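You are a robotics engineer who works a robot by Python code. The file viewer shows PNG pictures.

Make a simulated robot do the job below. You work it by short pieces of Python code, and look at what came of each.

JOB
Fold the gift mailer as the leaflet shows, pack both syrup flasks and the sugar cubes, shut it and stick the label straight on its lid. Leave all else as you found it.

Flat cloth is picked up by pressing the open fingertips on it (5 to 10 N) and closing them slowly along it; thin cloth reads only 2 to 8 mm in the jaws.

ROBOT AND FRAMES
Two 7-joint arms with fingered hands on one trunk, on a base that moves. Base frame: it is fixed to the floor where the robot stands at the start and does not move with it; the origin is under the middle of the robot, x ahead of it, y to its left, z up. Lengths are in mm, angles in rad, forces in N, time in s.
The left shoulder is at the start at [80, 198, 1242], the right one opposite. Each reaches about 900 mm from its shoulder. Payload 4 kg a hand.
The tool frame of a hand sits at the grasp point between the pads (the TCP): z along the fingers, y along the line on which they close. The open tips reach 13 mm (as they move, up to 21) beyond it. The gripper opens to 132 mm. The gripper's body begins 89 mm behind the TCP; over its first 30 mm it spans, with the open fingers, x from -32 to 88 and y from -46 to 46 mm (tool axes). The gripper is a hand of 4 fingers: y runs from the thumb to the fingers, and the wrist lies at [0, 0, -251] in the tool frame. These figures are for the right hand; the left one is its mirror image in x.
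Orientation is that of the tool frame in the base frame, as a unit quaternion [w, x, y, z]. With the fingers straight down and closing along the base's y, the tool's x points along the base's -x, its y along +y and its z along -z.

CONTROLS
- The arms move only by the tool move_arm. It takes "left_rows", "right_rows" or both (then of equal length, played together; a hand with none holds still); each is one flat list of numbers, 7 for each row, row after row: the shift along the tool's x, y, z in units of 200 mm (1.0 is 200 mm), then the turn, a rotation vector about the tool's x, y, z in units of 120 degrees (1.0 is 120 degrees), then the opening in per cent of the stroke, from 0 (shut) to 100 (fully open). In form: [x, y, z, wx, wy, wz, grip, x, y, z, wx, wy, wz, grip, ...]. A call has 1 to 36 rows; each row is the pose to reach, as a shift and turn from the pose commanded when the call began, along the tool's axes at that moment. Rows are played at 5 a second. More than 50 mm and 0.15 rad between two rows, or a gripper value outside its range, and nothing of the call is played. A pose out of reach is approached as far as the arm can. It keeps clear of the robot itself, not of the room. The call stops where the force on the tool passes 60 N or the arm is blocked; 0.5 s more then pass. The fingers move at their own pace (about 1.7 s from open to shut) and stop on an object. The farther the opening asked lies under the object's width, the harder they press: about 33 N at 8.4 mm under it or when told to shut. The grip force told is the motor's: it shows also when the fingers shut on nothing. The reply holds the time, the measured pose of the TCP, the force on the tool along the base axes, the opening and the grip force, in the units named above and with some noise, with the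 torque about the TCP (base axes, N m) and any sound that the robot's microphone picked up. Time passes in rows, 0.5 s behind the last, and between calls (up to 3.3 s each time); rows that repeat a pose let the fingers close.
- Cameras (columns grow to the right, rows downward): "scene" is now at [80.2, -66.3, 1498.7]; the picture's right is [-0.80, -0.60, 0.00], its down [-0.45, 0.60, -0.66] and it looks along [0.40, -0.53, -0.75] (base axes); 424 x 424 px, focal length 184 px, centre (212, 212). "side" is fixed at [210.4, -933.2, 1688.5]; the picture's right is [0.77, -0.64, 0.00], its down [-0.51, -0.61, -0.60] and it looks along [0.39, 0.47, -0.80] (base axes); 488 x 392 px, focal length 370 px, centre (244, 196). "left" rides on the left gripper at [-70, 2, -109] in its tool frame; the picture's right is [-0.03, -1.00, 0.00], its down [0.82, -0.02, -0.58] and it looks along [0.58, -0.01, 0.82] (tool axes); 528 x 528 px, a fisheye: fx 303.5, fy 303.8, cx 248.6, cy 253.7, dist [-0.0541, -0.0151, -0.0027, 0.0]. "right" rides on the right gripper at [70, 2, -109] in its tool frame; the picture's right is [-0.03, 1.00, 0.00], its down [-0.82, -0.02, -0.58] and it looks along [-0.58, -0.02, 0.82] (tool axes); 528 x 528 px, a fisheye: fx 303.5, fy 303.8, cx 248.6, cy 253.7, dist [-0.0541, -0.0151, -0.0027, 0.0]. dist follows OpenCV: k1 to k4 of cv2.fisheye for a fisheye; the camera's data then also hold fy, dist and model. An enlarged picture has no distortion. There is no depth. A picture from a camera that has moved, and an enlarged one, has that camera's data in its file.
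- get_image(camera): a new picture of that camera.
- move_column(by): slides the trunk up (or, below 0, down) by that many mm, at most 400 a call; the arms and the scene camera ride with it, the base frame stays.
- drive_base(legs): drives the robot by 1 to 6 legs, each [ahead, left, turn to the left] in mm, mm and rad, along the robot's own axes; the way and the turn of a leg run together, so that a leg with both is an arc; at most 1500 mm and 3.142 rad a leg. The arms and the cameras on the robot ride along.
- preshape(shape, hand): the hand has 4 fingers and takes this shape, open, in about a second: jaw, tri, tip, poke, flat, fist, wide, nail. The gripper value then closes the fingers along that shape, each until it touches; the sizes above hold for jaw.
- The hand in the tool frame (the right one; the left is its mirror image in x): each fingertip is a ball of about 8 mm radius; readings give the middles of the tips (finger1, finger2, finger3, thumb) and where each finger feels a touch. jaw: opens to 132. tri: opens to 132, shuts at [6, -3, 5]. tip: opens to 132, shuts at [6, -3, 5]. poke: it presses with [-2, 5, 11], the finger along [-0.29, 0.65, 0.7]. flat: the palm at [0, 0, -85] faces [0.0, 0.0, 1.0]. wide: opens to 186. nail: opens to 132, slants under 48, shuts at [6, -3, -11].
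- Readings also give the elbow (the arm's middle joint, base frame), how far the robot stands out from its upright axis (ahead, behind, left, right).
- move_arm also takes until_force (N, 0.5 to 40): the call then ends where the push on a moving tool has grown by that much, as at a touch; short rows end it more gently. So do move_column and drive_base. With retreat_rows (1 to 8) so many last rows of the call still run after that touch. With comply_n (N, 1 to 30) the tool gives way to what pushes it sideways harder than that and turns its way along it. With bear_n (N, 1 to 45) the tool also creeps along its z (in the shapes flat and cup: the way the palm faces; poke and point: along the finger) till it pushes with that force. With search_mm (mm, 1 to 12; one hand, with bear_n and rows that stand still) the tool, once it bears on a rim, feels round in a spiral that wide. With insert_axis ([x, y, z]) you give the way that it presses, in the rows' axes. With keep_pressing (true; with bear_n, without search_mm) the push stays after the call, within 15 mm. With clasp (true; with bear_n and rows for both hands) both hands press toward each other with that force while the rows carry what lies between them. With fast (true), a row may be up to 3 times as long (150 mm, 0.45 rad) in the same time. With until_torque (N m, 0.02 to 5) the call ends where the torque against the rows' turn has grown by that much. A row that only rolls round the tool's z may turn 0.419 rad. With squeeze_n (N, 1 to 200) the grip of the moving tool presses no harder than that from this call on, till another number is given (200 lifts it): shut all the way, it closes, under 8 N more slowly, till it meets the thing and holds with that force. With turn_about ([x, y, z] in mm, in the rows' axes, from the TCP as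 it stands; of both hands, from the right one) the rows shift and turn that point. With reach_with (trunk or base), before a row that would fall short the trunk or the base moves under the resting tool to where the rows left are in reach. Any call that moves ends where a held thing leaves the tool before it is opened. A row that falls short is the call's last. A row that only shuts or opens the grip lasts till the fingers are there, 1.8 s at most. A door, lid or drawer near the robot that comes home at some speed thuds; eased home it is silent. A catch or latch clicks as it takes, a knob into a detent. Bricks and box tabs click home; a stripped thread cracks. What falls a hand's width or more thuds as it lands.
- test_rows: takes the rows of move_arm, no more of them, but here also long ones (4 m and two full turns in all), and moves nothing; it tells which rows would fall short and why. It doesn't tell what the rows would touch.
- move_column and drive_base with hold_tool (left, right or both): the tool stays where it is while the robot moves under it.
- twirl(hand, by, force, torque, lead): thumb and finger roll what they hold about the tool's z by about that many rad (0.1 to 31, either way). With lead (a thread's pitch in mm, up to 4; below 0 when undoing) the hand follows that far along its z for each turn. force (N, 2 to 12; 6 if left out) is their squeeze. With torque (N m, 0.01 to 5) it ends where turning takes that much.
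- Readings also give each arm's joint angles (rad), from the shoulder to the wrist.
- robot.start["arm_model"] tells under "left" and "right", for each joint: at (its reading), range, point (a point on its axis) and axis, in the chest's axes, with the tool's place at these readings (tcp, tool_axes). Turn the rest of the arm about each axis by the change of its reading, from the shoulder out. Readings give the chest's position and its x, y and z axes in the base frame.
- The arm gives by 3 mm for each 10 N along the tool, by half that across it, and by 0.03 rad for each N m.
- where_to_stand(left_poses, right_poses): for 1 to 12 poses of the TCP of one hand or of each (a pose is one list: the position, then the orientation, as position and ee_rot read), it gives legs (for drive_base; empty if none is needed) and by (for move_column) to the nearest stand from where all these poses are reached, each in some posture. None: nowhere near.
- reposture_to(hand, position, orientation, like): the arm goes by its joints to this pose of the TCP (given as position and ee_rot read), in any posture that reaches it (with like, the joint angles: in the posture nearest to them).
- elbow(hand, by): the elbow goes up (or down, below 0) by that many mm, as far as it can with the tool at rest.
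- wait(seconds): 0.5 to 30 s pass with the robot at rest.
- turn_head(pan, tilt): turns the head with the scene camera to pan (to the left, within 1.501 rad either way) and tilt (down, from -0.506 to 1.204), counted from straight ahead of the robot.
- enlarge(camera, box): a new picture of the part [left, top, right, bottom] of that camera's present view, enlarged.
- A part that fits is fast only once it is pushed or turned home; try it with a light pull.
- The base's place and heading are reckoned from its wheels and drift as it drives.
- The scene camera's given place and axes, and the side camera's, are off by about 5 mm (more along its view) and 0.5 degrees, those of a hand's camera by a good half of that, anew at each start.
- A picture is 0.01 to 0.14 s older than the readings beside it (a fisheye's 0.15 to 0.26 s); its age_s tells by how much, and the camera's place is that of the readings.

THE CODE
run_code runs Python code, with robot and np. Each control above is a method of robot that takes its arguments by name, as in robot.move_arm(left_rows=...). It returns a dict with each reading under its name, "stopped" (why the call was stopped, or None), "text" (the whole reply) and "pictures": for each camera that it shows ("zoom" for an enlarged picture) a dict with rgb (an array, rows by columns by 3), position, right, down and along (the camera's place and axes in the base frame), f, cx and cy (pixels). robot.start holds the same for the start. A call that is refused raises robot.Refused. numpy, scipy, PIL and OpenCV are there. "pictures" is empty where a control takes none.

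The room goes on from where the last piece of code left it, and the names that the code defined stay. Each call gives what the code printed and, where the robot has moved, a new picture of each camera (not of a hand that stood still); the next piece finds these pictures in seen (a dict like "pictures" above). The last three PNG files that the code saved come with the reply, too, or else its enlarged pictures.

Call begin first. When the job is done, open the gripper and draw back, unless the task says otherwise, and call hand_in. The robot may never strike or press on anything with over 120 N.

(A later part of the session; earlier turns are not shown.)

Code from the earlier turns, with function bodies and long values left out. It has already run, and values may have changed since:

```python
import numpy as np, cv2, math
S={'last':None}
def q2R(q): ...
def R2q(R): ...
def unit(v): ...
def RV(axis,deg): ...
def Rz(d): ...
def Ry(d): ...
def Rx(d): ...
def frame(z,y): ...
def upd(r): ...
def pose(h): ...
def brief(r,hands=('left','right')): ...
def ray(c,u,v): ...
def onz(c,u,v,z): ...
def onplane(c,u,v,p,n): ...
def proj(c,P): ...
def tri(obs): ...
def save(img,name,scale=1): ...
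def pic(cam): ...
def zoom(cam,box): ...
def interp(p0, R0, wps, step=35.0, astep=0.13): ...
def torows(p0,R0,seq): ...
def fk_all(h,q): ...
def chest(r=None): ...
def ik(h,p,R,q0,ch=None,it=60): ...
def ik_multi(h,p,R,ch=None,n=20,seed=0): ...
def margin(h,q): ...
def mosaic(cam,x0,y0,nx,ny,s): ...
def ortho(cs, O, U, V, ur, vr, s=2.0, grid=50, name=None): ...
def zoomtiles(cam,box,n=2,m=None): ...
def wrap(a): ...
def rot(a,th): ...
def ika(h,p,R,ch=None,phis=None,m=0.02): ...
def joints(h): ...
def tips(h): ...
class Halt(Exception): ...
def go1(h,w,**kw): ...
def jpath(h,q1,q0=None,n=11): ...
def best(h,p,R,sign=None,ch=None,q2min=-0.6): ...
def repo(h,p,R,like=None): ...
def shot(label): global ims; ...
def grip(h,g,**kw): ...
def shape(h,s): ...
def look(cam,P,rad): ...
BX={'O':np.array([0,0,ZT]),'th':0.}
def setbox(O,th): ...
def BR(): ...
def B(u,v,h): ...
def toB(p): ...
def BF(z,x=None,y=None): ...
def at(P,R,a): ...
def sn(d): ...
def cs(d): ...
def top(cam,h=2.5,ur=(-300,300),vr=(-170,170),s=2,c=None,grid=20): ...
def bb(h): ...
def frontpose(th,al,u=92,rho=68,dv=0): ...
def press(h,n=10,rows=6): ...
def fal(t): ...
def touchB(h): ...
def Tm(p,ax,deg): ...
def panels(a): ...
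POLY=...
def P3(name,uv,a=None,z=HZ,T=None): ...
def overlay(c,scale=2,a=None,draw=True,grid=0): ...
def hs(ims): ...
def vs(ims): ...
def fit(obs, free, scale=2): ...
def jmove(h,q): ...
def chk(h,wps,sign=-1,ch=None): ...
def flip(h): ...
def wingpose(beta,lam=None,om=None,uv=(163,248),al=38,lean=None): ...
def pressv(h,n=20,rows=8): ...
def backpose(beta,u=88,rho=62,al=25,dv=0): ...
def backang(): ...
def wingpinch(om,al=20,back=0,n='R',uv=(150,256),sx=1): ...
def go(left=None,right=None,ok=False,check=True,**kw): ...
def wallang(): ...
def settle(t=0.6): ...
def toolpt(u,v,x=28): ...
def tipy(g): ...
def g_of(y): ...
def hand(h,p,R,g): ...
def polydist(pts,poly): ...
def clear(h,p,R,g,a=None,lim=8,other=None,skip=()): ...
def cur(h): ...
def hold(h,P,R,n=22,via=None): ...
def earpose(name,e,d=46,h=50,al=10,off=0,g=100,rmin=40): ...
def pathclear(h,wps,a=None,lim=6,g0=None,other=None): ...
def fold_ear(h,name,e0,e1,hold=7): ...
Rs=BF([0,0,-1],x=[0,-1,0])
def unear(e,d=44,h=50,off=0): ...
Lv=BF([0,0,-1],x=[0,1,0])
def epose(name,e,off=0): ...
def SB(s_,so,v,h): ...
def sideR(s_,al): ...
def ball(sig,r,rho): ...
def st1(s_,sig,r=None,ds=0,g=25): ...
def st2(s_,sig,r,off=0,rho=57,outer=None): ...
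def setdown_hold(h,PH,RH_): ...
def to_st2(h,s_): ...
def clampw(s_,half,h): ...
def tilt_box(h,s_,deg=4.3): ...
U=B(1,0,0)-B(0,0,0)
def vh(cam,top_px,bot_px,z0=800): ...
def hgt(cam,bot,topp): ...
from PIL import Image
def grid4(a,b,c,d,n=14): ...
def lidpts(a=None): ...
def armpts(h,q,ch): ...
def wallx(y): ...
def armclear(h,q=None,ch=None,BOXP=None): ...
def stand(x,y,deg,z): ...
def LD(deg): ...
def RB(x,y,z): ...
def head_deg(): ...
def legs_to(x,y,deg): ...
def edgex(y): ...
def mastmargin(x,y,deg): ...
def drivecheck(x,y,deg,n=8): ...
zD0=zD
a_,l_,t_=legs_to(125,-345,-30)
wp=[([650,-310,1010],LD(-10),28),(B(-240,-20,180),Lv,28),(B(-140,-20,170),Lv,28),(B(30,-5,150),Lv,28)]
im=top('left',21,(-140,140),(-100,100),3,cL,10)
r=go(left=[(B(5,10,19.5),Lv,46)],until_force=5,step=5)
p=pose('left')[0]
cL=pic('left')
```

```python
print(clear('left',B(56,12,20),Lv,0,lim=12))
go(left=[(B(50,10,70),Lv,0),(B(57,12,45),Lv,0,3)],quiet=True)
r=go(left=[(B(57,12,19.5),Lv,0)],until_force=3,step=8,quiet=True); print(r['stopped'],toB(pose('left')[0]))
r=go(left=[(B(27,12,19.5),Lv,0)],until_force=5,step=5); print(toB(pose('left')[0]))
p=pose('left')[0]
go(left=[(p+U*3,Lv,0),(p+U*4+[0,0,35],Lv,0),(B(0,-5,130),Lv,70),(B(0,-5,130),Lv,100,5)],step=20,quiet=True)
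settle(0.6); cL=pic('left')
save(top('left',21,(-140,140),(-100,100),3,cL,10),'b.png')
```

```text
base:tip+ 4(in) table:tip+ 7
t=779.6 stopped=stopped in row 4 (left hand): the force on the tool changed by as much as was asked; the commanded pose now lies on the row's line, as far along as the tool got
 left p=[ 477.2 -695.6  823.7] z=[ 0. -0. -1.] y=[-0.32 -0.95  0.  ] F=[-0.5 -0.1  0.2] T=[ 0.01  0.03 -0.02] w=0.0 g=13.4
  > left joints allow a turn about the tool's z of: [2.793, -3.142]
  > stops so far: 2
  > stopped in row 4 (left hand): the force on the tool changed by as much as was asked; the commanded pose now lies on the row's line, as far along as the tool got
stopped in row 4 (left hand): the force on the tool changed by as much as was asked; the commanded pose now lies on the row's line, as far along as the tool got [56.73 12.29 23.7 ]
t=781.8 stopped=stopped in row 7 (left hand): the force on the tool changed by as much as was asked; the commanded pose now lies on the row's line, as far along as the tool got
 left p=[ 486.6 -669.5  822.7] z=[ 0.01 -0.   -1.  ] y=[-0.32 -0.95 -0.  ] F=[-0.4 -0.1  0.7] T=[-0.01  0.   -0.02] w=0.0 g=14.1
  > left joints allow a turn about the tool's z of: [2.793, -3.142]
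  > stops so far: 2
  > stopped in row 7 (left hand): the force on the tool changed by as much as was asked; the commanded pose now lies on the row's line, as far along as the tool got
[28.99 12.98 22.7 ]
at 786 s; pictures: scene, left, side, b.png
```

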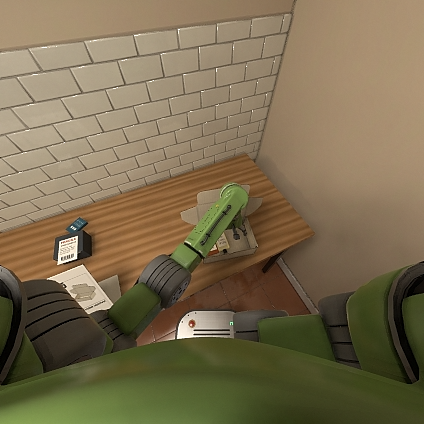

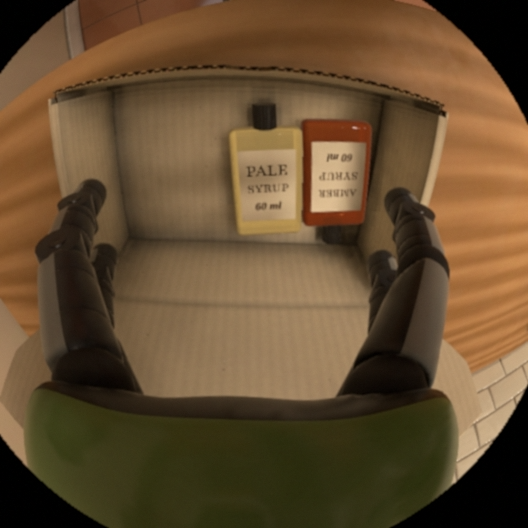

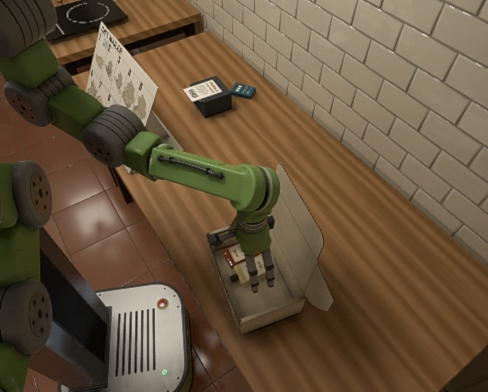

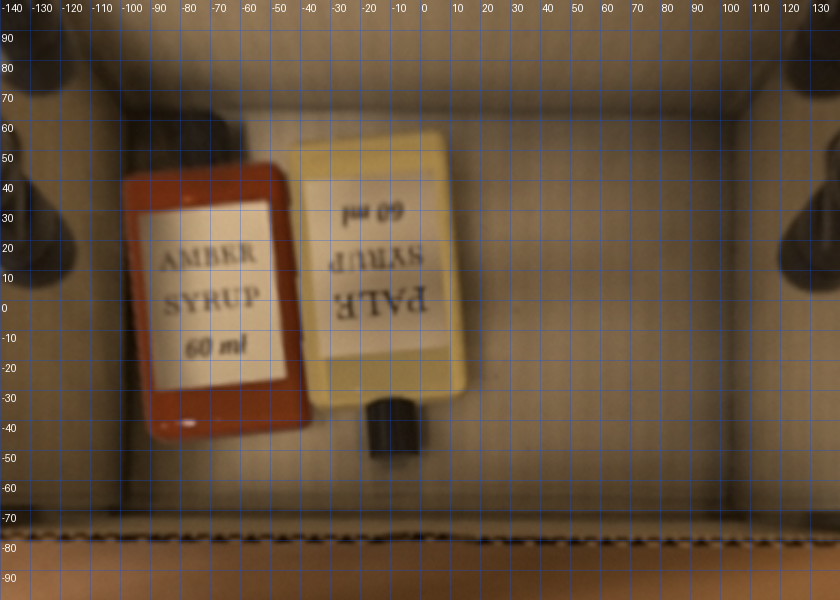

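```python
go(left=[(B(-41,-20,200),Lv,56),(B(-240,-20,220),Lv,56),([660,-310,1040],LD(-10),56),([720,-290,1060],LD(-20),56)],quiet=True)
r=robot.move_column(by=1428-chest()[0][2]); upd(r)
settle(0.5)
zS=look('side',[840,0,850],130); zL=look('left',[840,0,850],130)
save(hs([np.array(Image.fromarray(zS['rgb']).resize((976,784))),np.array(Image.fromarray(zL['rgb']).resize((784,784)))]),'a.png')
for st in ((300,-110,-15,1420),(330,-110,-15,1420),(330,-180,-15,1420),(280,-130,-30,1420),(300,-200,-30,1420)):
    ch=stand(*st); out=[]
    for z in (815,900,1000):
        q=best('left',np.array([951,-31.,z]),LD(-61.6),sign=-1,ch=ch)
        out.append(None if q is None else (armclear('left',q,ch)['leaf'][0],float(round(q[3],2)),float(round(q[6],1))))
    print(st,int(mastmargin(*st[:3])),out)
```

```text
(300, -110, -15, 1420) 127 [(81, 0.54, -2.0), (51, 0.86, -1.8), (83, 0.77, -1.6)]
(330, -110, -15, 1420) 97 [(60, 0.54, -2.0), (51, 0.74, -1.8), (66, 0.92, -1.5)]
(330, -180, -15, 1420) 90 [(40, 0.75, -2.1), (32, 0.97, -1.9), (66, 0.91, -1.7)]
(280, -130, -30, 1420) 106 [(59, 0.55, -2.1), (50, 0.75, -1.9), (65, 0.93, -1.7)]
(300, -200, -30, 1420) 79 [(42, 0.71, -2.2), (34, 0.95, -2.0), (66, 0.9, -1.8)]
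at 791 s; pictures: scene, right, left, side, a.png
```

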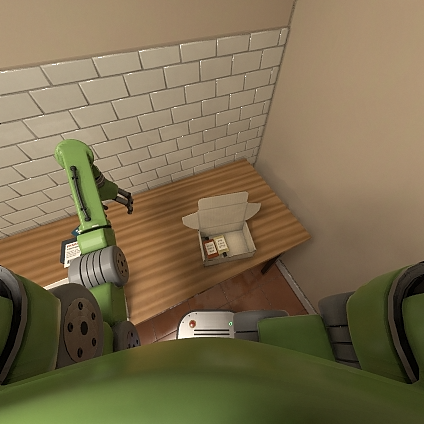

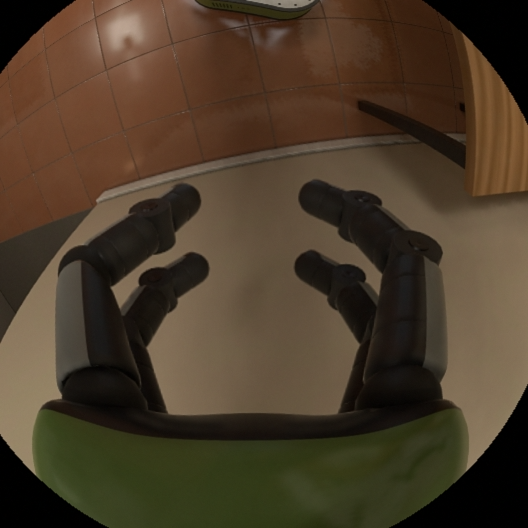

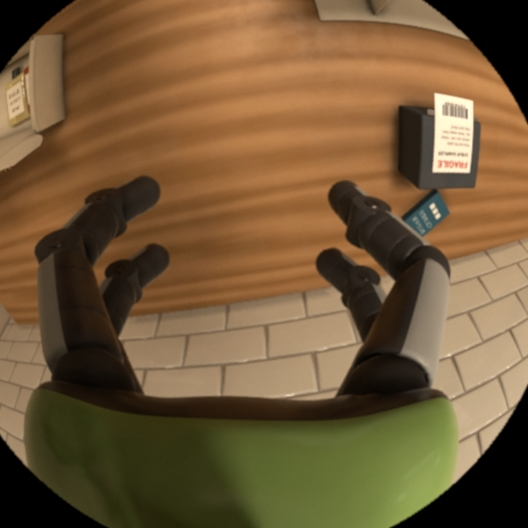

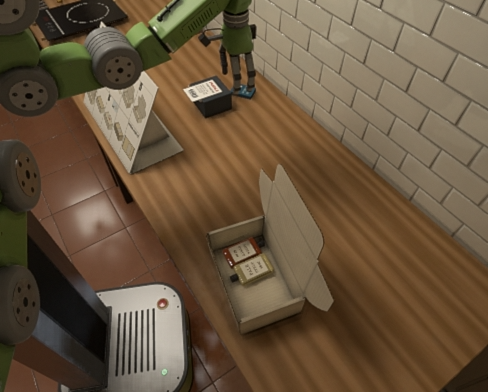

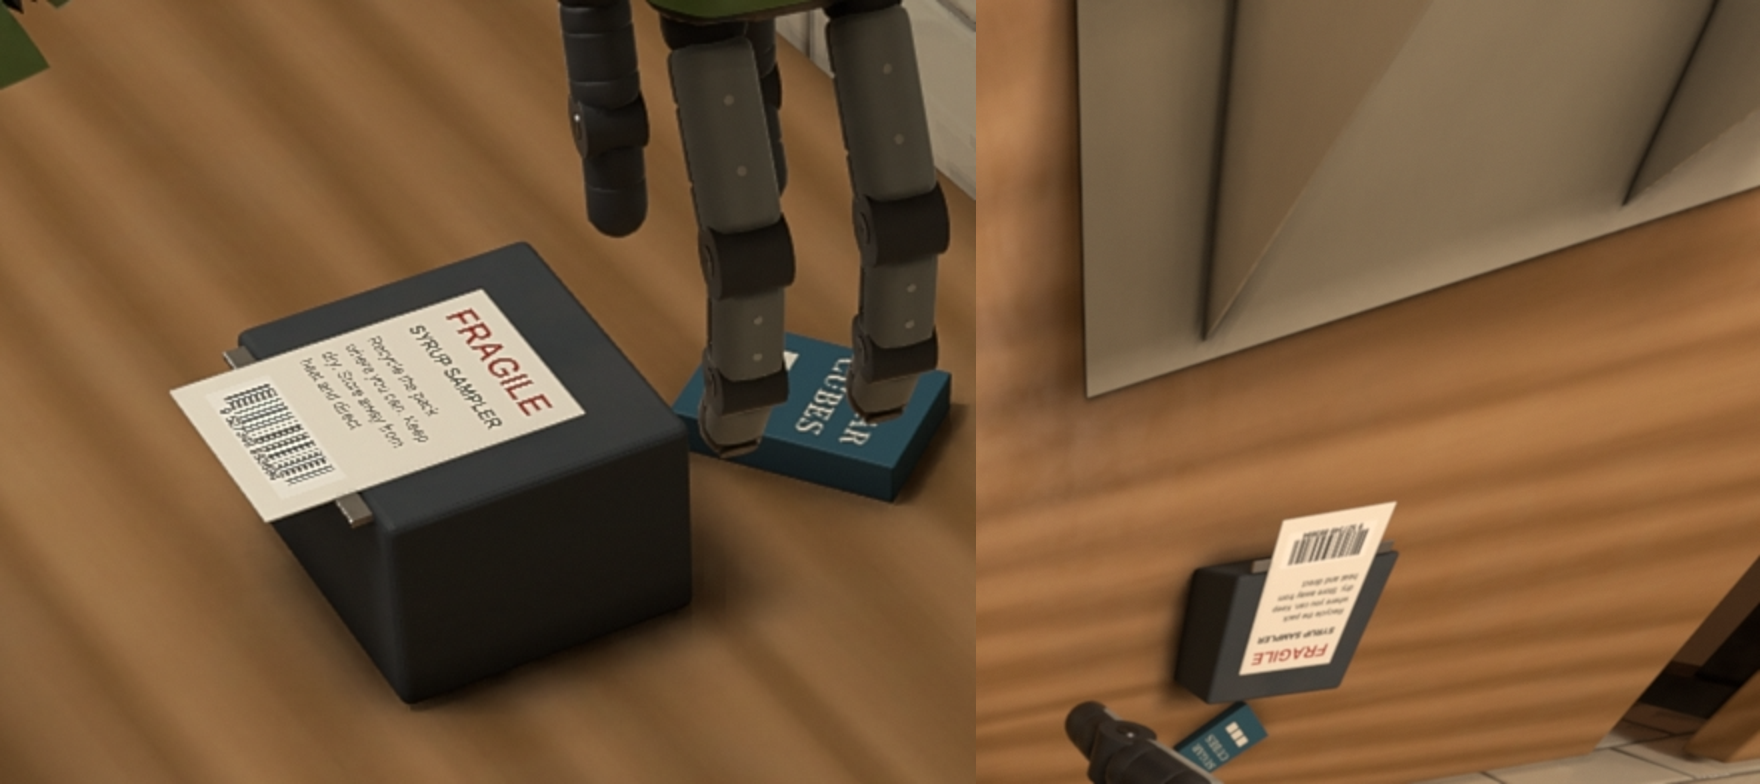

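```python
k=784/528
def ZL(x,y): return (zL,(x-976)/k,y/k)
LAB={}
for nm,ps,pl,pd in (('far-left',(482,290),(1329,664),(497,532)),('far-right',(585,413),(1240,674),(383,253)),('near-right',(268,522),(1283,520),(737,19)),('near-left',(169,391),(1397,501),(802,366))):
    t3=tri([(zS,ps[0]/2,ps[1]/2),ZL(*pl),(zD0,pd[0]/2,pd[1]/2)]); t2=tri([ZL(*pl),(zD0,pd[0]/2,pd[1]/2)])
    LAB[nm]=t2[0]; print(nm,t3,t2)
for nm,pl,pd in (('back-left',(1340,688),(462,627)),('back-right',(1209,703),(276,213)),('front-left',(1399,552),(724,492))):
    print(nm,tri([ZL(*pl),(zD0,pd[0]/2,pd[1]/2)]))
print(hgt(zS,(410/2,708/2),(385/2,535/2)))
drivecheck(305,-105,-15,5)
```

```text
far-left (array([849.64,  14.73, 875.64]), [3.2, 3.9, 2.1]) (array([850.19,  15.1 , 869.96]), [1.7, 1.7])
far-right (array([835.79, -59.46, 875.19]), [3.5, 4.0, 1.4]) (array([836.11, -60.01, 869.11]), [0.4, 0.4])
near-right (array([724.37, -39.58, 875.53]), [3.7, 4.4, 1.6]) (array([723.13, -39.78, 868.91]), [0.7, 0.7])
near-left (array([737.83,  34.99, 876.27]), [3.6, 4.1, 1.0]) (array([737.02,  35.58, 870.02]), [0.5, 0.5])
back-left (array([880.04,  31.58, 867.57]), [1.4, 1.4])
back-right (array([857.91, -84.81, 867.31]), [0.2, 0.2])
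front-left (array([773.98,  50.66, 866.37]), [1.2, 1.2])
(array([756.78, -60.81, 800.  ]), (np.float64(3.324250301284834), np.float64(71.75)))
0.0 mast 240 L (160, 3) (258, 6) 282 R 502 (400, 2) 232
0.2 mast 216 L (129, 3) (326, 6) 258 R 444 (378, 2) 271
0.4 mast 193 L (121, 3) (389, 3) 236 R 388 (358, 2) 312
0.6 mast 169 L (116, 2) (445, 2) 215 R 335 (339, 2) 353
0.8 mast 146 L (111, 2) (496, 2) 196 R 285 (314, 2) 397
1.0 mast 122 L (108, 2) (551, 2) 178 R 242 (269, 6) 441
at 791 s; pictures: none, as the robot has not moved
```

```python
a_,l_,t_=legs_to(310,-105,-15)
r=robot.drive_base(legs=[[0,0,t_]]); upd(r)
a_,l_,t_=legs_to(310,-105,-15)
r=robot.drive_base(legs=[[a_,l_,0]]); upd(r); print(r['stopped'], r['robot x, y, heading'], pose('left')[0])
go(left=[([945,-10,1040],LD(-45),58)],quiet=True); print(armclear('left'))
go(left=[([950,-30,970],LD(-61.6),58)],quiet=True); print(armclear('left'))
go(left=[([950,-30,915],LD(-61.6),58)],quiet=True); print(armclear('left'),chest()[0])
settle(0.6); cL=pic('left')
ortho([cL],np.array([950,-30,815.]),np.array([0,-1.,0]),np.array([1.,0,0]),(-90,90),(-110,70),4,10,'a.png')
```

```text
None [304.7, -97.5, -0.253] [ 865.9  116.7 1103. ]
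{'leaf': (102, 2), 'box': (501, 2), 'wall': (85, 4), 'rwall': 1078}
{'leaf': (79, 2), 'box': (478, 3), 'wall': (80, 4), 'rwall': 1059}
{'leaf': (66, 2), 'box': (468, 3), 'wall': (80, 4), 'rwall': 1059} [ 307.9 -104.1 1428.3]
at 800 s; pictures: scene, right, left, side, a.png
```

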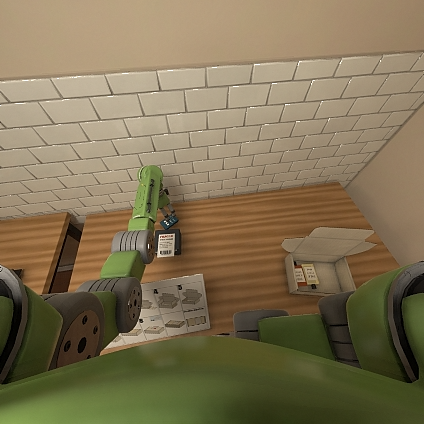

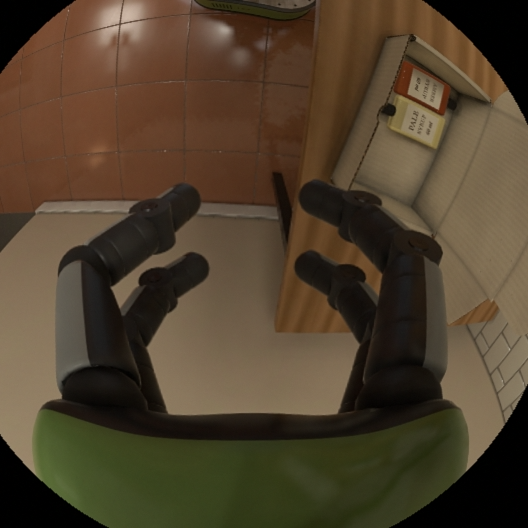

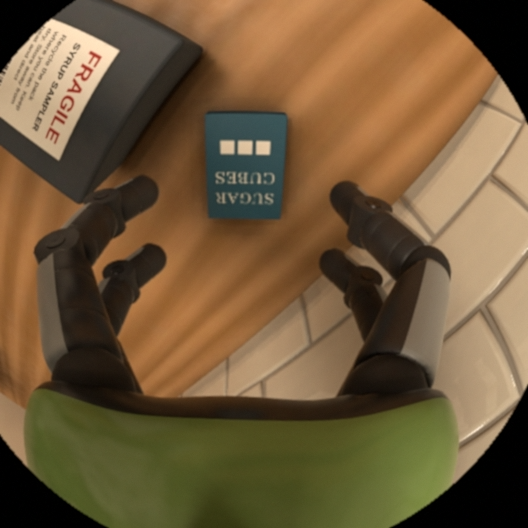

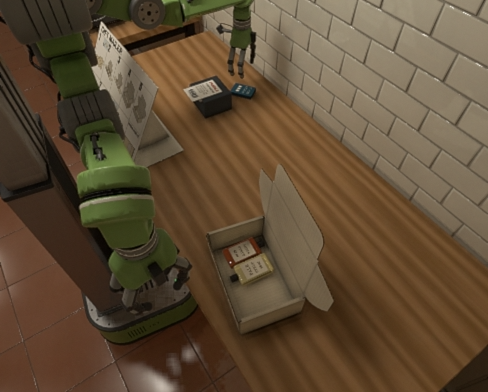

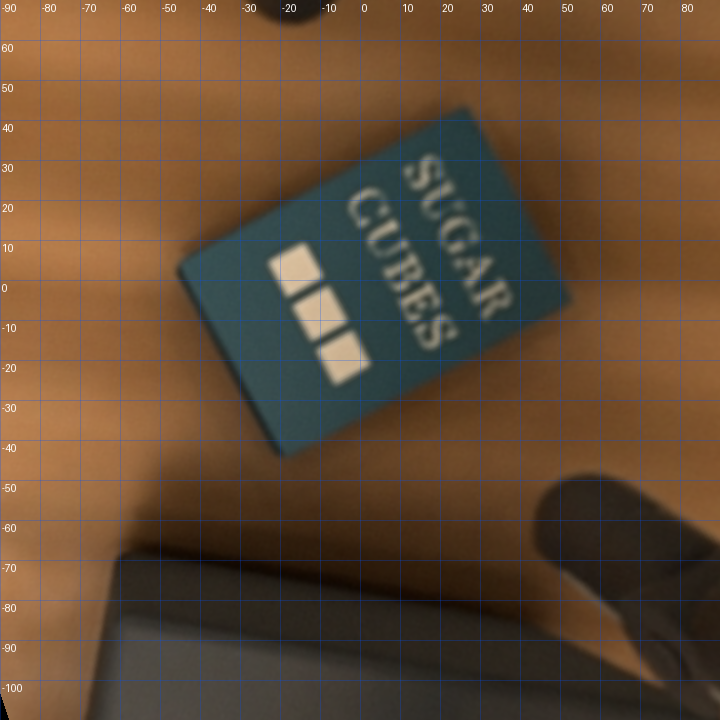

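```python
Rg=LD(-61.1); Ps=np.array([950,-33.5,814.6])
go(left=[(Ps+[0,0,60],Rg,54)],quiet=True)
r=go(left=[(Ps+[0,0,12],Rg,54)],until_force=4,step=10,quiet=True); print(r['stopped'],armclear('left'),pose('left')[0])
if r['stopped'] is None:
    r=go(left=[(Ps,Rg,54)],until_force=3,step=4)
    Ps[2]=max(pose('left')[0][2],814.5)
    go(left=[(Ps,Rg,54),(Ps,Rg,48),(Ps,Rg,42),(Ps,Rg,36),(Ps,Rg,31),(Ps,Rg,31),(Ps,Rg,31),(Ps,Rg,31)],squeeze_n=10)
    print(tips('left'))
    go(left=[(Ps+[0,0,8],Rg,31),(Ps+[0,0,16],Rg,31),(Ps+[3,0,45],Rg,31),(Ps+[3,0,45],Rg,31),(Ps+[3,0,45],Rg,31)],step=12)
save(look('side',Ps+[0,0,30],90)['rgb'],'a.png',1.5)
```

```text
None {'leaf': (87, 2), 'box': (461, 3), 'wall': (76, 4), 'rwall': 1054} [951.4 -35.2 823.7]
t=804.7 stopped=None
 left p=[949.6 -32.9 816.8] z=[ 0.01 -0.01 -1.  ] y=[-0.88 -0.48  0.  ] F=[ 1.3  0.2 -0.4] T=[-0.01 -0.03  0.02] w=70.9 g=0.2
  > left joints allow a turn about the tool's z of: [0.873, -5.061]
  > stops so far: 2
t=807.1 stopped=None
 left p=[951.  -33.7 815.7] z=[-0.  0. -1.] y=[-0.88 -0.48  0.  ] F=[-0.3 -0.4 -0.1] T=[-0.01  0.03  0.03] w=53.5 g=10.3
  > left_mean force: [-0.05, 0.0, -0.13]
  > left_touch: [[-18.6, 27.9, 6.1], [18.3, 28.9, 4.6], [18.6, -29.3, 5.2], [-18.2, -30.0, 4.6]]
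  > right_mean force: [-0.02, 0.18, 0.34]
  > left joints allow a turn about the tool's z of: [0.873, -5.061]
  > stops so far: 2
[[912.13 -34.69 810.49]
 [930.26 -65.24 810.63]
 [990.03 -32.8  811.51]
 [973.66  -1.51 811.07]]
t=808.6 stopped=None
 left p=[952.4 -33.1 862.7] z=[-0.  0. -1.] y=[-0.88 -0.48  0.  ] F=[-0.3  1.  -0.1] T=[ 0.01 -0.04 -0.02] w=53.5 g=9.5
  > left_mean force: [-0.6, -0.12, -0.53]
  > left_touch: [[-17.8, 27.3, 5.2], [18.3, 28.8, 5.5], [18.2, -29.5, 4.3], [-18.1, -29.8, 4.3]]
  > right_mean force: [0.07, 0.34, 0.24]
  > left joints allow a turn about the tool's z of: [1.047, -4.887]
  > stops so far: 2
at 809 s; pictures: scene, left, side, a.png
```

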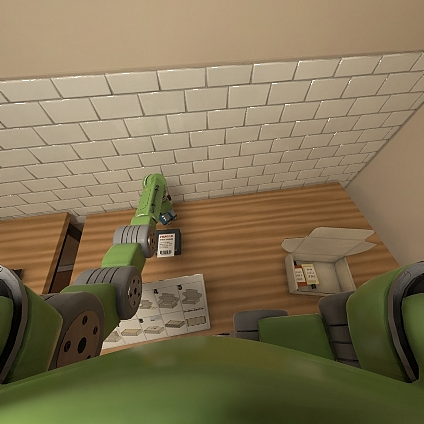

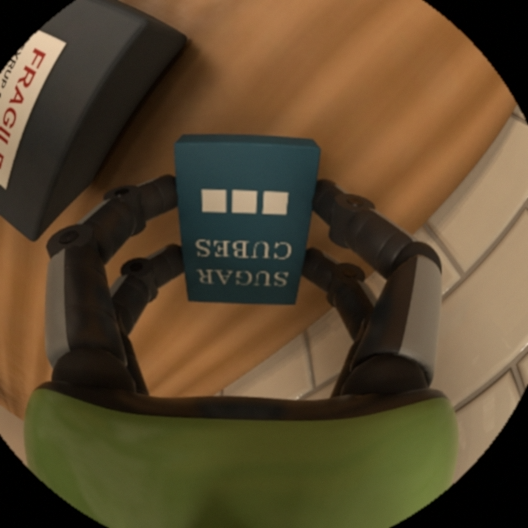

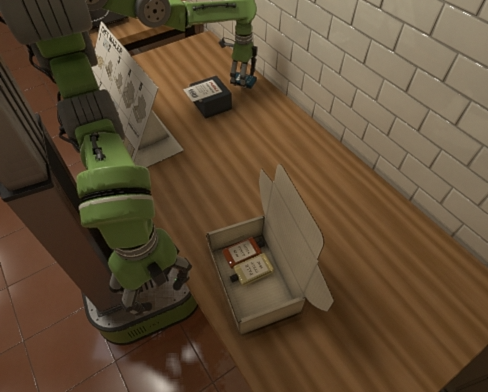

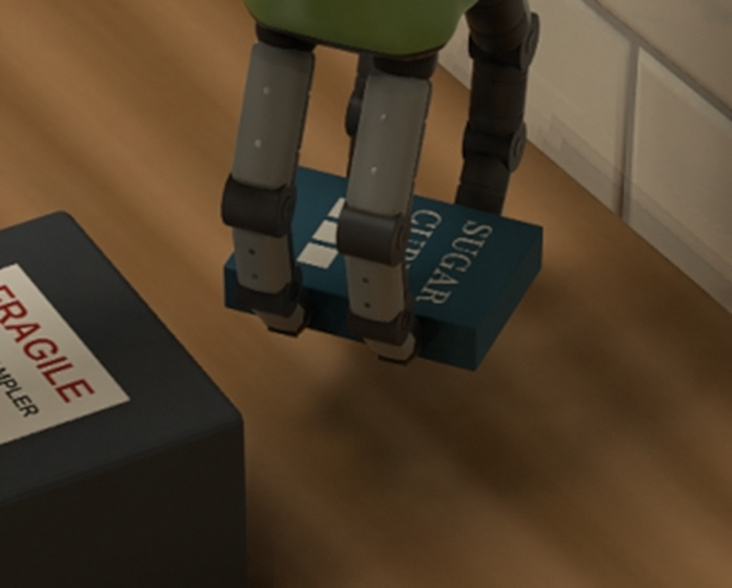

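```python
go(left=[([955,-30,960],Rg,31),([930,10,1060],LD(-45),31),([870,100,1090],LD(-40),31)],quiet=True)
print(armclear('left')); drivecheck(125,-345,-30,4)
a_,l_,t_=legs_to(125,-345,-30)
r=robot.drive_base(legs=[[a_,l_,0],[0,0,t_]]); upd(r); print(r['stopped'], r['robot x, y, heading'], pose('left')[0])
r=robot.move_column(by=1385-chest()[0][2]); upd(r)
Lu=LD(BX['th']-90)
wp=[([650,-310,1010],LD(-70),31),(B(-240,-20,180),LD(-90),31),(B(-140,-20,170),Lu,31),(B(50,-5,150),Lu,31)]
for w in wp:
    go(left=[w],quiet=True); print(armclear('left'))
settle(0.6)
cL=pic('left'); save(overlay(cL,2),'a.png')
save(top('left',21,(-140,140),(-100,100),3,cL,10),'b.png')
print(clear('left',B(55,0,18),Lu,47,lim=15))
```

```text
{'leaf': (106, 2), 'box': (547, 2), 'wall': (168, 4), 'rwall': 1133}
0.0 mast 120 L (106, 2) (547, 2) 168 R 243 (264, 6) 442
0.25 mast 150 L (109, 2) (480, 2) 192 R 298 (318, 2) 386
0.5 mast 180 L (116, 3) (410, 3) 218 R 362 (349, 2) 333
0.75 mast 210 L (121, 3) (331, 6) 247 R 431 (374, 2) 282
1.0 mast 240 L (158, 3) (244, 6) 278 R 503 (401, 2) 233
None [128.3, -349.6, -0.522] [ 725.9 -299.6 1091.2]
{'leaf': (97, 7), 'box': (169, 6), 'wall': (354, 4), 'rwall': 783}
{'leaf': (164, 7), 'box': (97, 6), 'wall': (449, 4), 'rwall': 687}
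{'leaf': (199, 2), 'box': (60, 6), 'wall': (472, 4), 'rwall': 586}
{'leaf': (242, 1), 'box': (42, 6), 'wall': (502, 4), 'rwall': 408}
base:tip+ 2(in) table:tip+ 5
at 823 s; pictures: scene, right, left, side, a.png, b.png
```

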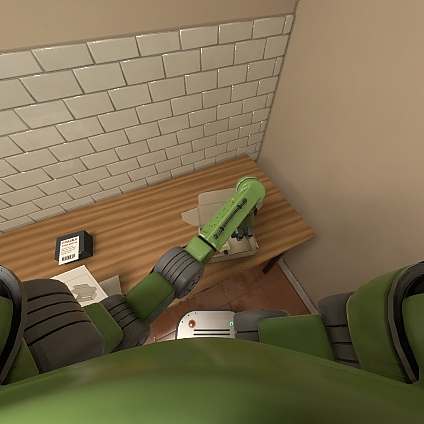

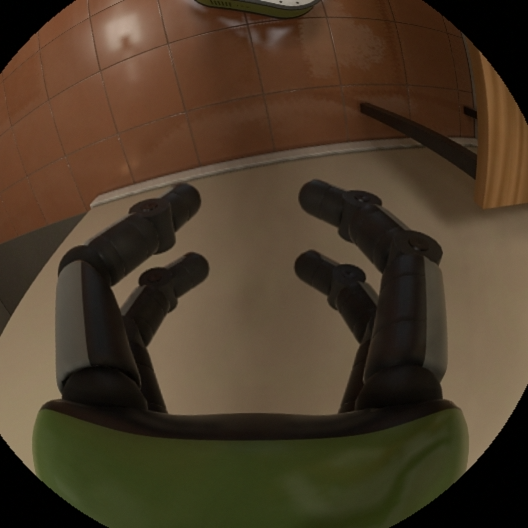

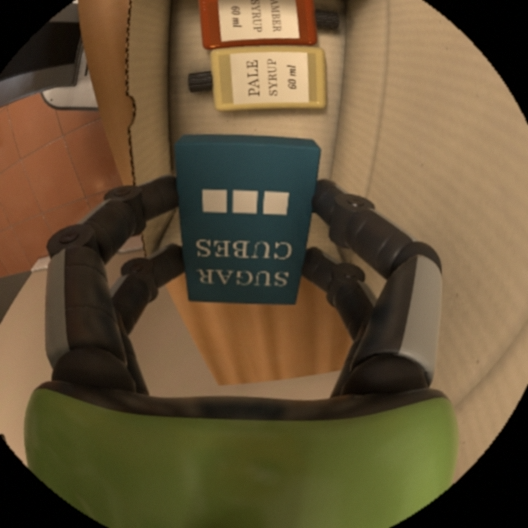

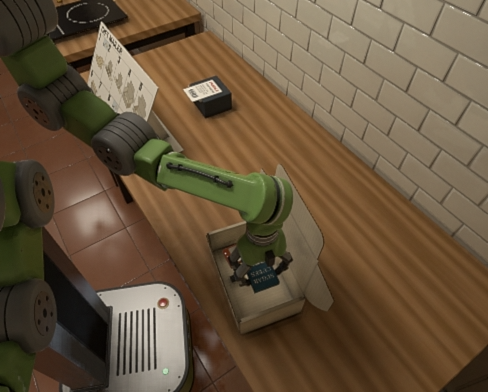

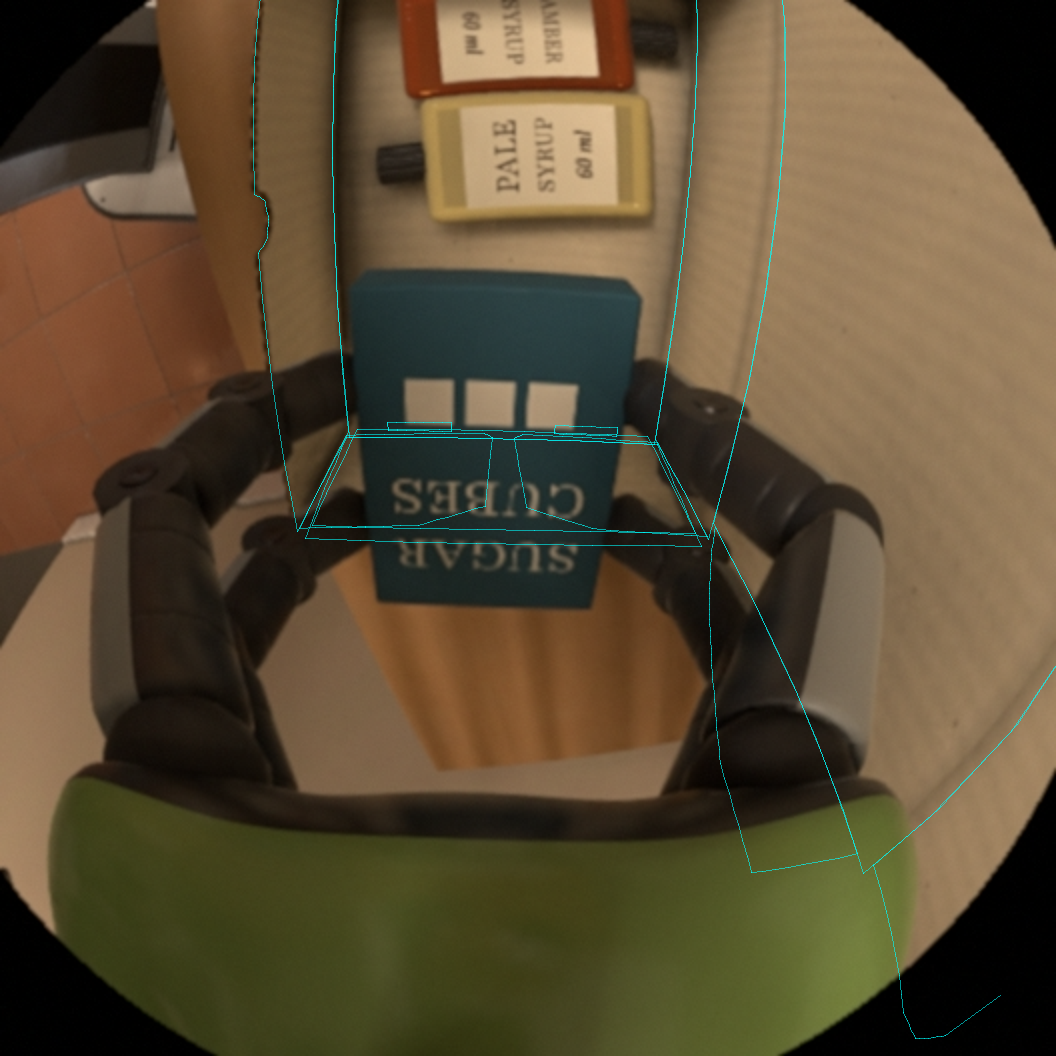

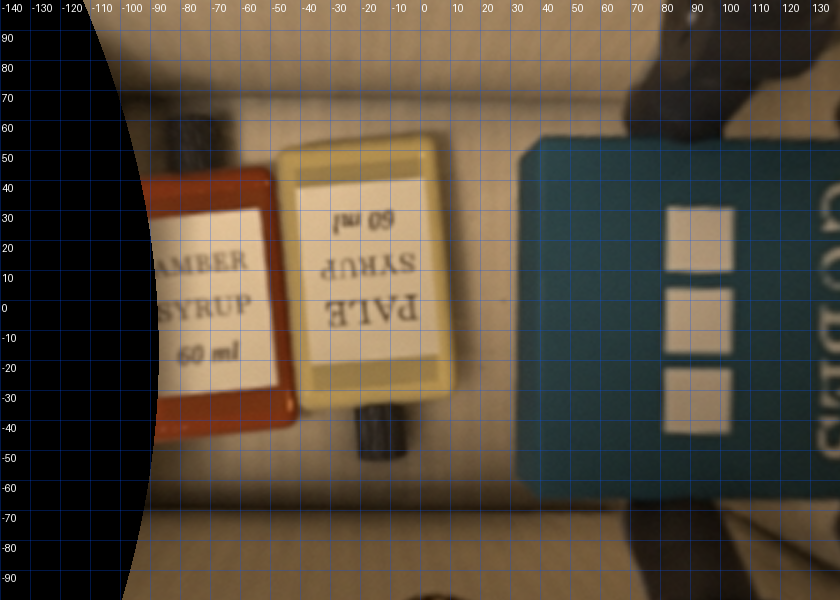

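```python
go(left=[(B(55.5,0,100),Lu,31),(B(55.5,1,45),Lu,31)],quiet=True,step=20)
r=go(left=[(B(55.5,1,16.5),Lu,31)],until_force=2.5,step=5)
p,_=pose('left'); print(toB(p))
if toB(p)[2]<24:
    go(left=[(p,Lu,38),(p,Lu,44),(p,Lu,47),(p,Lu,47),(p,Lu,47)],quiet=True)
    go(left=[(p+[0,0,35],Lu,47),(B(50,-3,130),Lu,47),(B(0,-20,170),LD(-63),70),(B(0,-20,170),Lv,100,4)],step=25)
    settle(0.6); cL=pic('left')
    save(top('left',21,(-140,140),(-100,100),3,cL,10),'b.png')
```

```text
t=826.5 stopped=stopped in row 7 (left hand): the force on the tool changed by as much as was asked; the commanded pose now lies on the row's line, as far along as the tool got
 left p=[ 466.7 -691.   819.1] z=[-0.01 -0.   -1.  ] y=[-0.95  0.31  0.01] F=[-0.2  0.7  0.3] T=[-0.02  0.   -0.01] w=53.4 g=10.2
  > left_touch: [[-17.7, 29.2, 4.8], [18.2, 29.3, 4.7], [18.3, -29.1, 5.1], [-17.3, -29.4, 4.9]]
  > left joints allow a turn about the tool's z of: [1.222, -4.712]
  > stops so far: 2
  > stopped in row 7 (left hand): the force on the tool changed by as much as was asked; the commanded pose now lies on the row's line, as far along as the tool got
[55.67  0.88 19.1 ]
t=832.3 stopped=None
 left p=[ 464.7 -631.4  968.9] z=[-0.  0. -1.] y=[-0.31 -0.95 -0.  ] F=[ 0.   0.2 -0.2] T=[ 0.02 -0.03  0.01] w=131.7 g=0.1
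  > left joints allow a turn about the tool's z of: [3.491, -2.967]
  > stops so far: 2
at 833 s; pictures: scene, left, side, b.png
```

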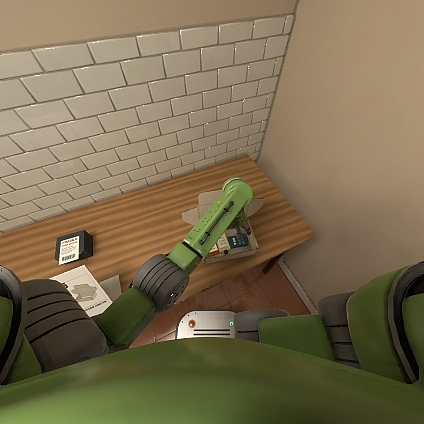

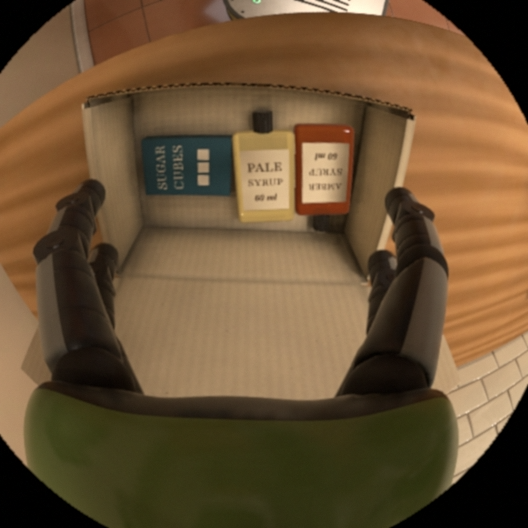

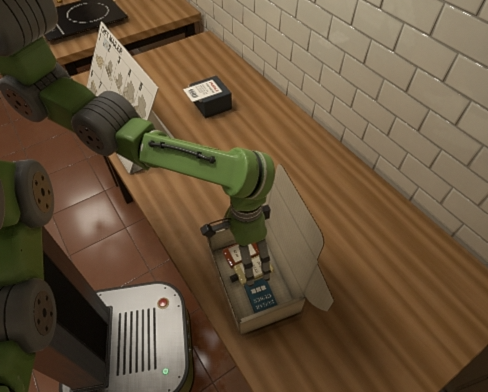

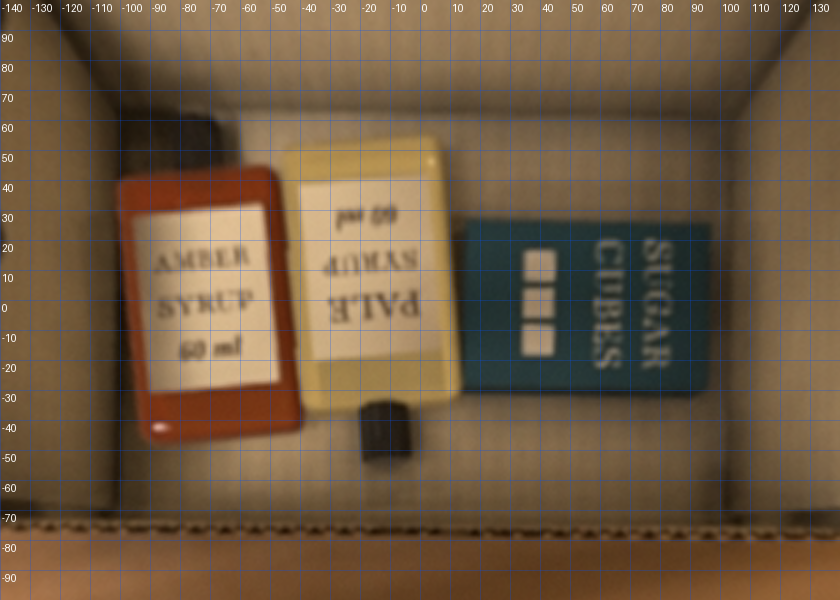

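```python
go(left=[(B(-80,-50,250),Lv,40)],quiet=True)
pr,Rr=pose('right')
go(right=[(RB(220,-510,1060),Rz(20)@Rr,40),(RB(380,-400,1060),Rz(60)@Rr,40)],quiet=True)
print(armclear('right'),joints('right'))
a_,l_,t_=legs_to(-10,-468,-18.4)
r=robot.drive_base(legs=[[a_,l_,0]]); upd(r)
a_,l_,t_=legs_to(-10,-468,-18.4)
r=robot.drive_base(legs=[[0,0,t_]]); upd(r); print(r['stopped'], r['robot x, y, heading'])
print(toB(pose('left')[0]),toB(pose('right')[0]))
go(left=[(B(-150,-70,240),Lv,100)],right=[(B(150,-70,240),Rs,100)])
settle(0.6)
save(hs([overlay(pic('right'),1.5),overlay(pic('left'),1.5)]),'a.png')
for k in ('WR','Tk','Ld','RR','SR'): print(k,np.round(POLY[k],1).tolist())
```

```text
right hand would fall short: row 2, 3, 4, 5, 6, 7, 8, 9 (row 2: joint 3, 6 at its end (1 is at the shoulder); short by 23.0 mm and 0.052 rad; another posture of the arm reaches the last pose; with reach_with the robot looks for a place from which the rows are in reach)
right fingertips at the last pose, as now bent (base frame): [[266.0, -849.0, 1054.0], [291.0, -875.0, 1055.0], [250.0, -916.0, 1055.0], [225.0, -890.0, 1055.0]]
Traceback (most recent call last):
  File "code139", line 3, in <module>
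    go(right=[(RB(220,-510,1060),Rz(20)@Rr,40),(RB(380,-400,1060),Rz(60)@Rr,40)],quiet=True)
    ~~^^^^^^^^^^^^^^^^^^^^^^^^^^^^^^^^^^^^^^^^^^^^^^^^^^^^^^^^^^^^^^^^^^^^^^^^^^^^^^^^^^^^^^
Halt: test failed, nothing moved
at 834 s; pictures: scene, left, side
```

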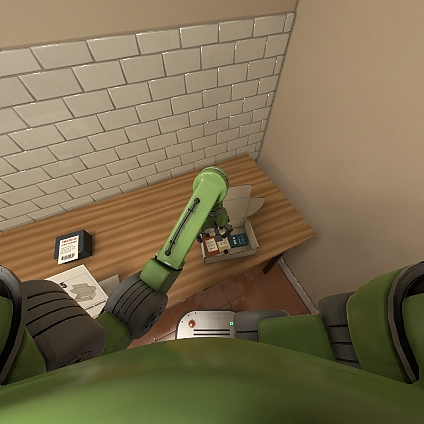

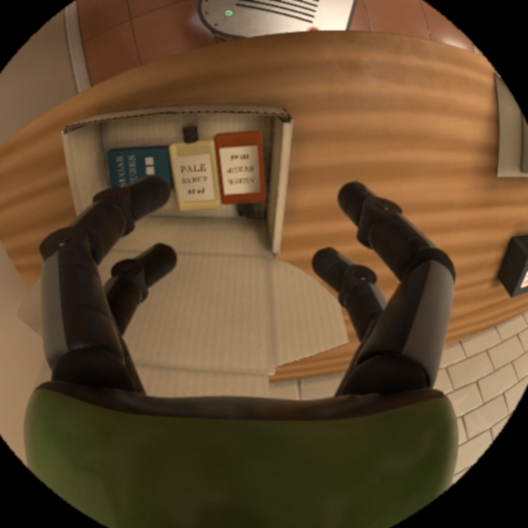

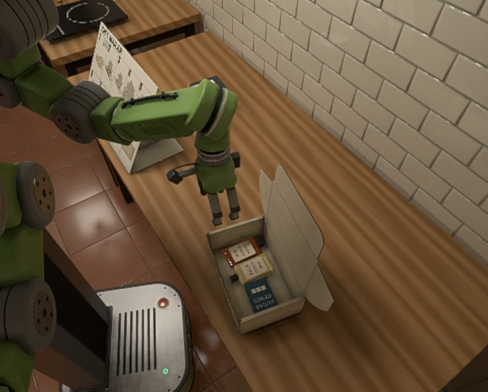

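```python
pr,Rr=pose('right'); print(joints('right'),pr)
go(right=[(RB(110,-560,1010),Rr,40),(RB(260,-520,1010),Rz(25)@Rr,40),(RB(400,-390,1010),Rz(60)@Rr,40)],quiet=True)
print(armclear('right'),joints('right'))
drivecheck(-10,-468,-18.4,3)
a_,l_,t_=legs_to(-10,-468,-18.4)
r=robot.drive_base(legs=[[a_,l_,0]]); upd(r)
a_,l_,t_=legs_to(-10,-468,-18.4)
r=robot.drive_base(legs=[[0,0,t_]]); upd(r); print(r['stopped'], r['robot x, y, heading'])
print(toB(pose('left')[0]),toB(pose('right')[0]))
go(left=[(B(-150,-60,230),Lv,100)],right=[(B(150,-60,230),Rs,100)])
settle(0.6)
save(hs([overlay(pic('right'),1.5),overlay(pic('left'),1.5)]),'a.png')
for k in ('WR','Tk','Ld','RR','SR'): print(k,np.round(POLY[k],1).tolist())
```

```text
[ 1.54 -0.68  1.68  1.06  1.31 -2.88 -0.48] [ -64.5 -855.8 1049.3]
{'leaf': (555, 1), 'box': (210, 6), 'wall': (663, 4), 'rwall': 205} [ 0.53 -0.49  1.48  0.99  1.08 -2.63 -0.75]
0.0 mast 236 L (231, 2) (98, 6) 515 R 555 (210, 6) 205
0.33 mast 289 L (283, 2) (123, 6) 547 R 607 (225, 6) 176
0.67 mast 341 L (336, 2) (150, 6) 581 R 658 (242, 6) 149
1.0 mast 394 L (390, 2) (179, 6) 616 R 707 (261, 6) 125
None [-11.9, -470.0, -0.316]
[  -6.57 -135.29  250.1 ] [ 377.54 -118.85  210.3 ]
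t=843.7 stopped=None
 left p=[ 472.4 -476.6 1031.4] z=[ 0.  0. -1.] y=[-0.31 -0.95 -0.  ] F=[-0.5  0.6 -1. ] T=[ 0.05  0.02 -0.01] w=132.0 g=0.1
 right p=[ 380.2 -761.4 1028.4] z=[-0. -0. -1.] y=[ 0.32  0.95 -0.  ] F=[ 0.   0.5 -0.4] T=[-0.01 -0.02  0.01] w=131.0 g=0.0
  > left joints allow a turn about the tool's z of: [2.793, -3.316]
  > right joints allow a turn about the tool's z of: [3.491, -2.793]
  > stops so far: 2
WR [[110.0, 160.0], [122.0, 162.0], [135.0, 168.0], [147.0, 177.0], [159.0, 189.0], [171.0, 205.0], [182.0, 223.5], [182.0, 275.5], [110.0, 300.0]]
Tk [[-105.0, 306.5], [-105.0, 360.0], [-99.0, 375.0], [-84.0, 382.0], [84.0, 382.0], [99.0, 375.0], [105.0, 360.0], [105.0, 306.5]]
Ld [[-110.0, 157.5], [-110.0, 306.5], [110.0, 306.5], [110.0, 157.5]]
RR [[209.0, -74.0], [286.5, -71.0], [286.5, 71.0], [209.0, 74.0]]
SR [[121.0, -78.0], [202.5, -78.0], [202.5, 78.0], [121.0, 78.0]]
at 844 s; pictures: scene, right, left, side, a.png
```

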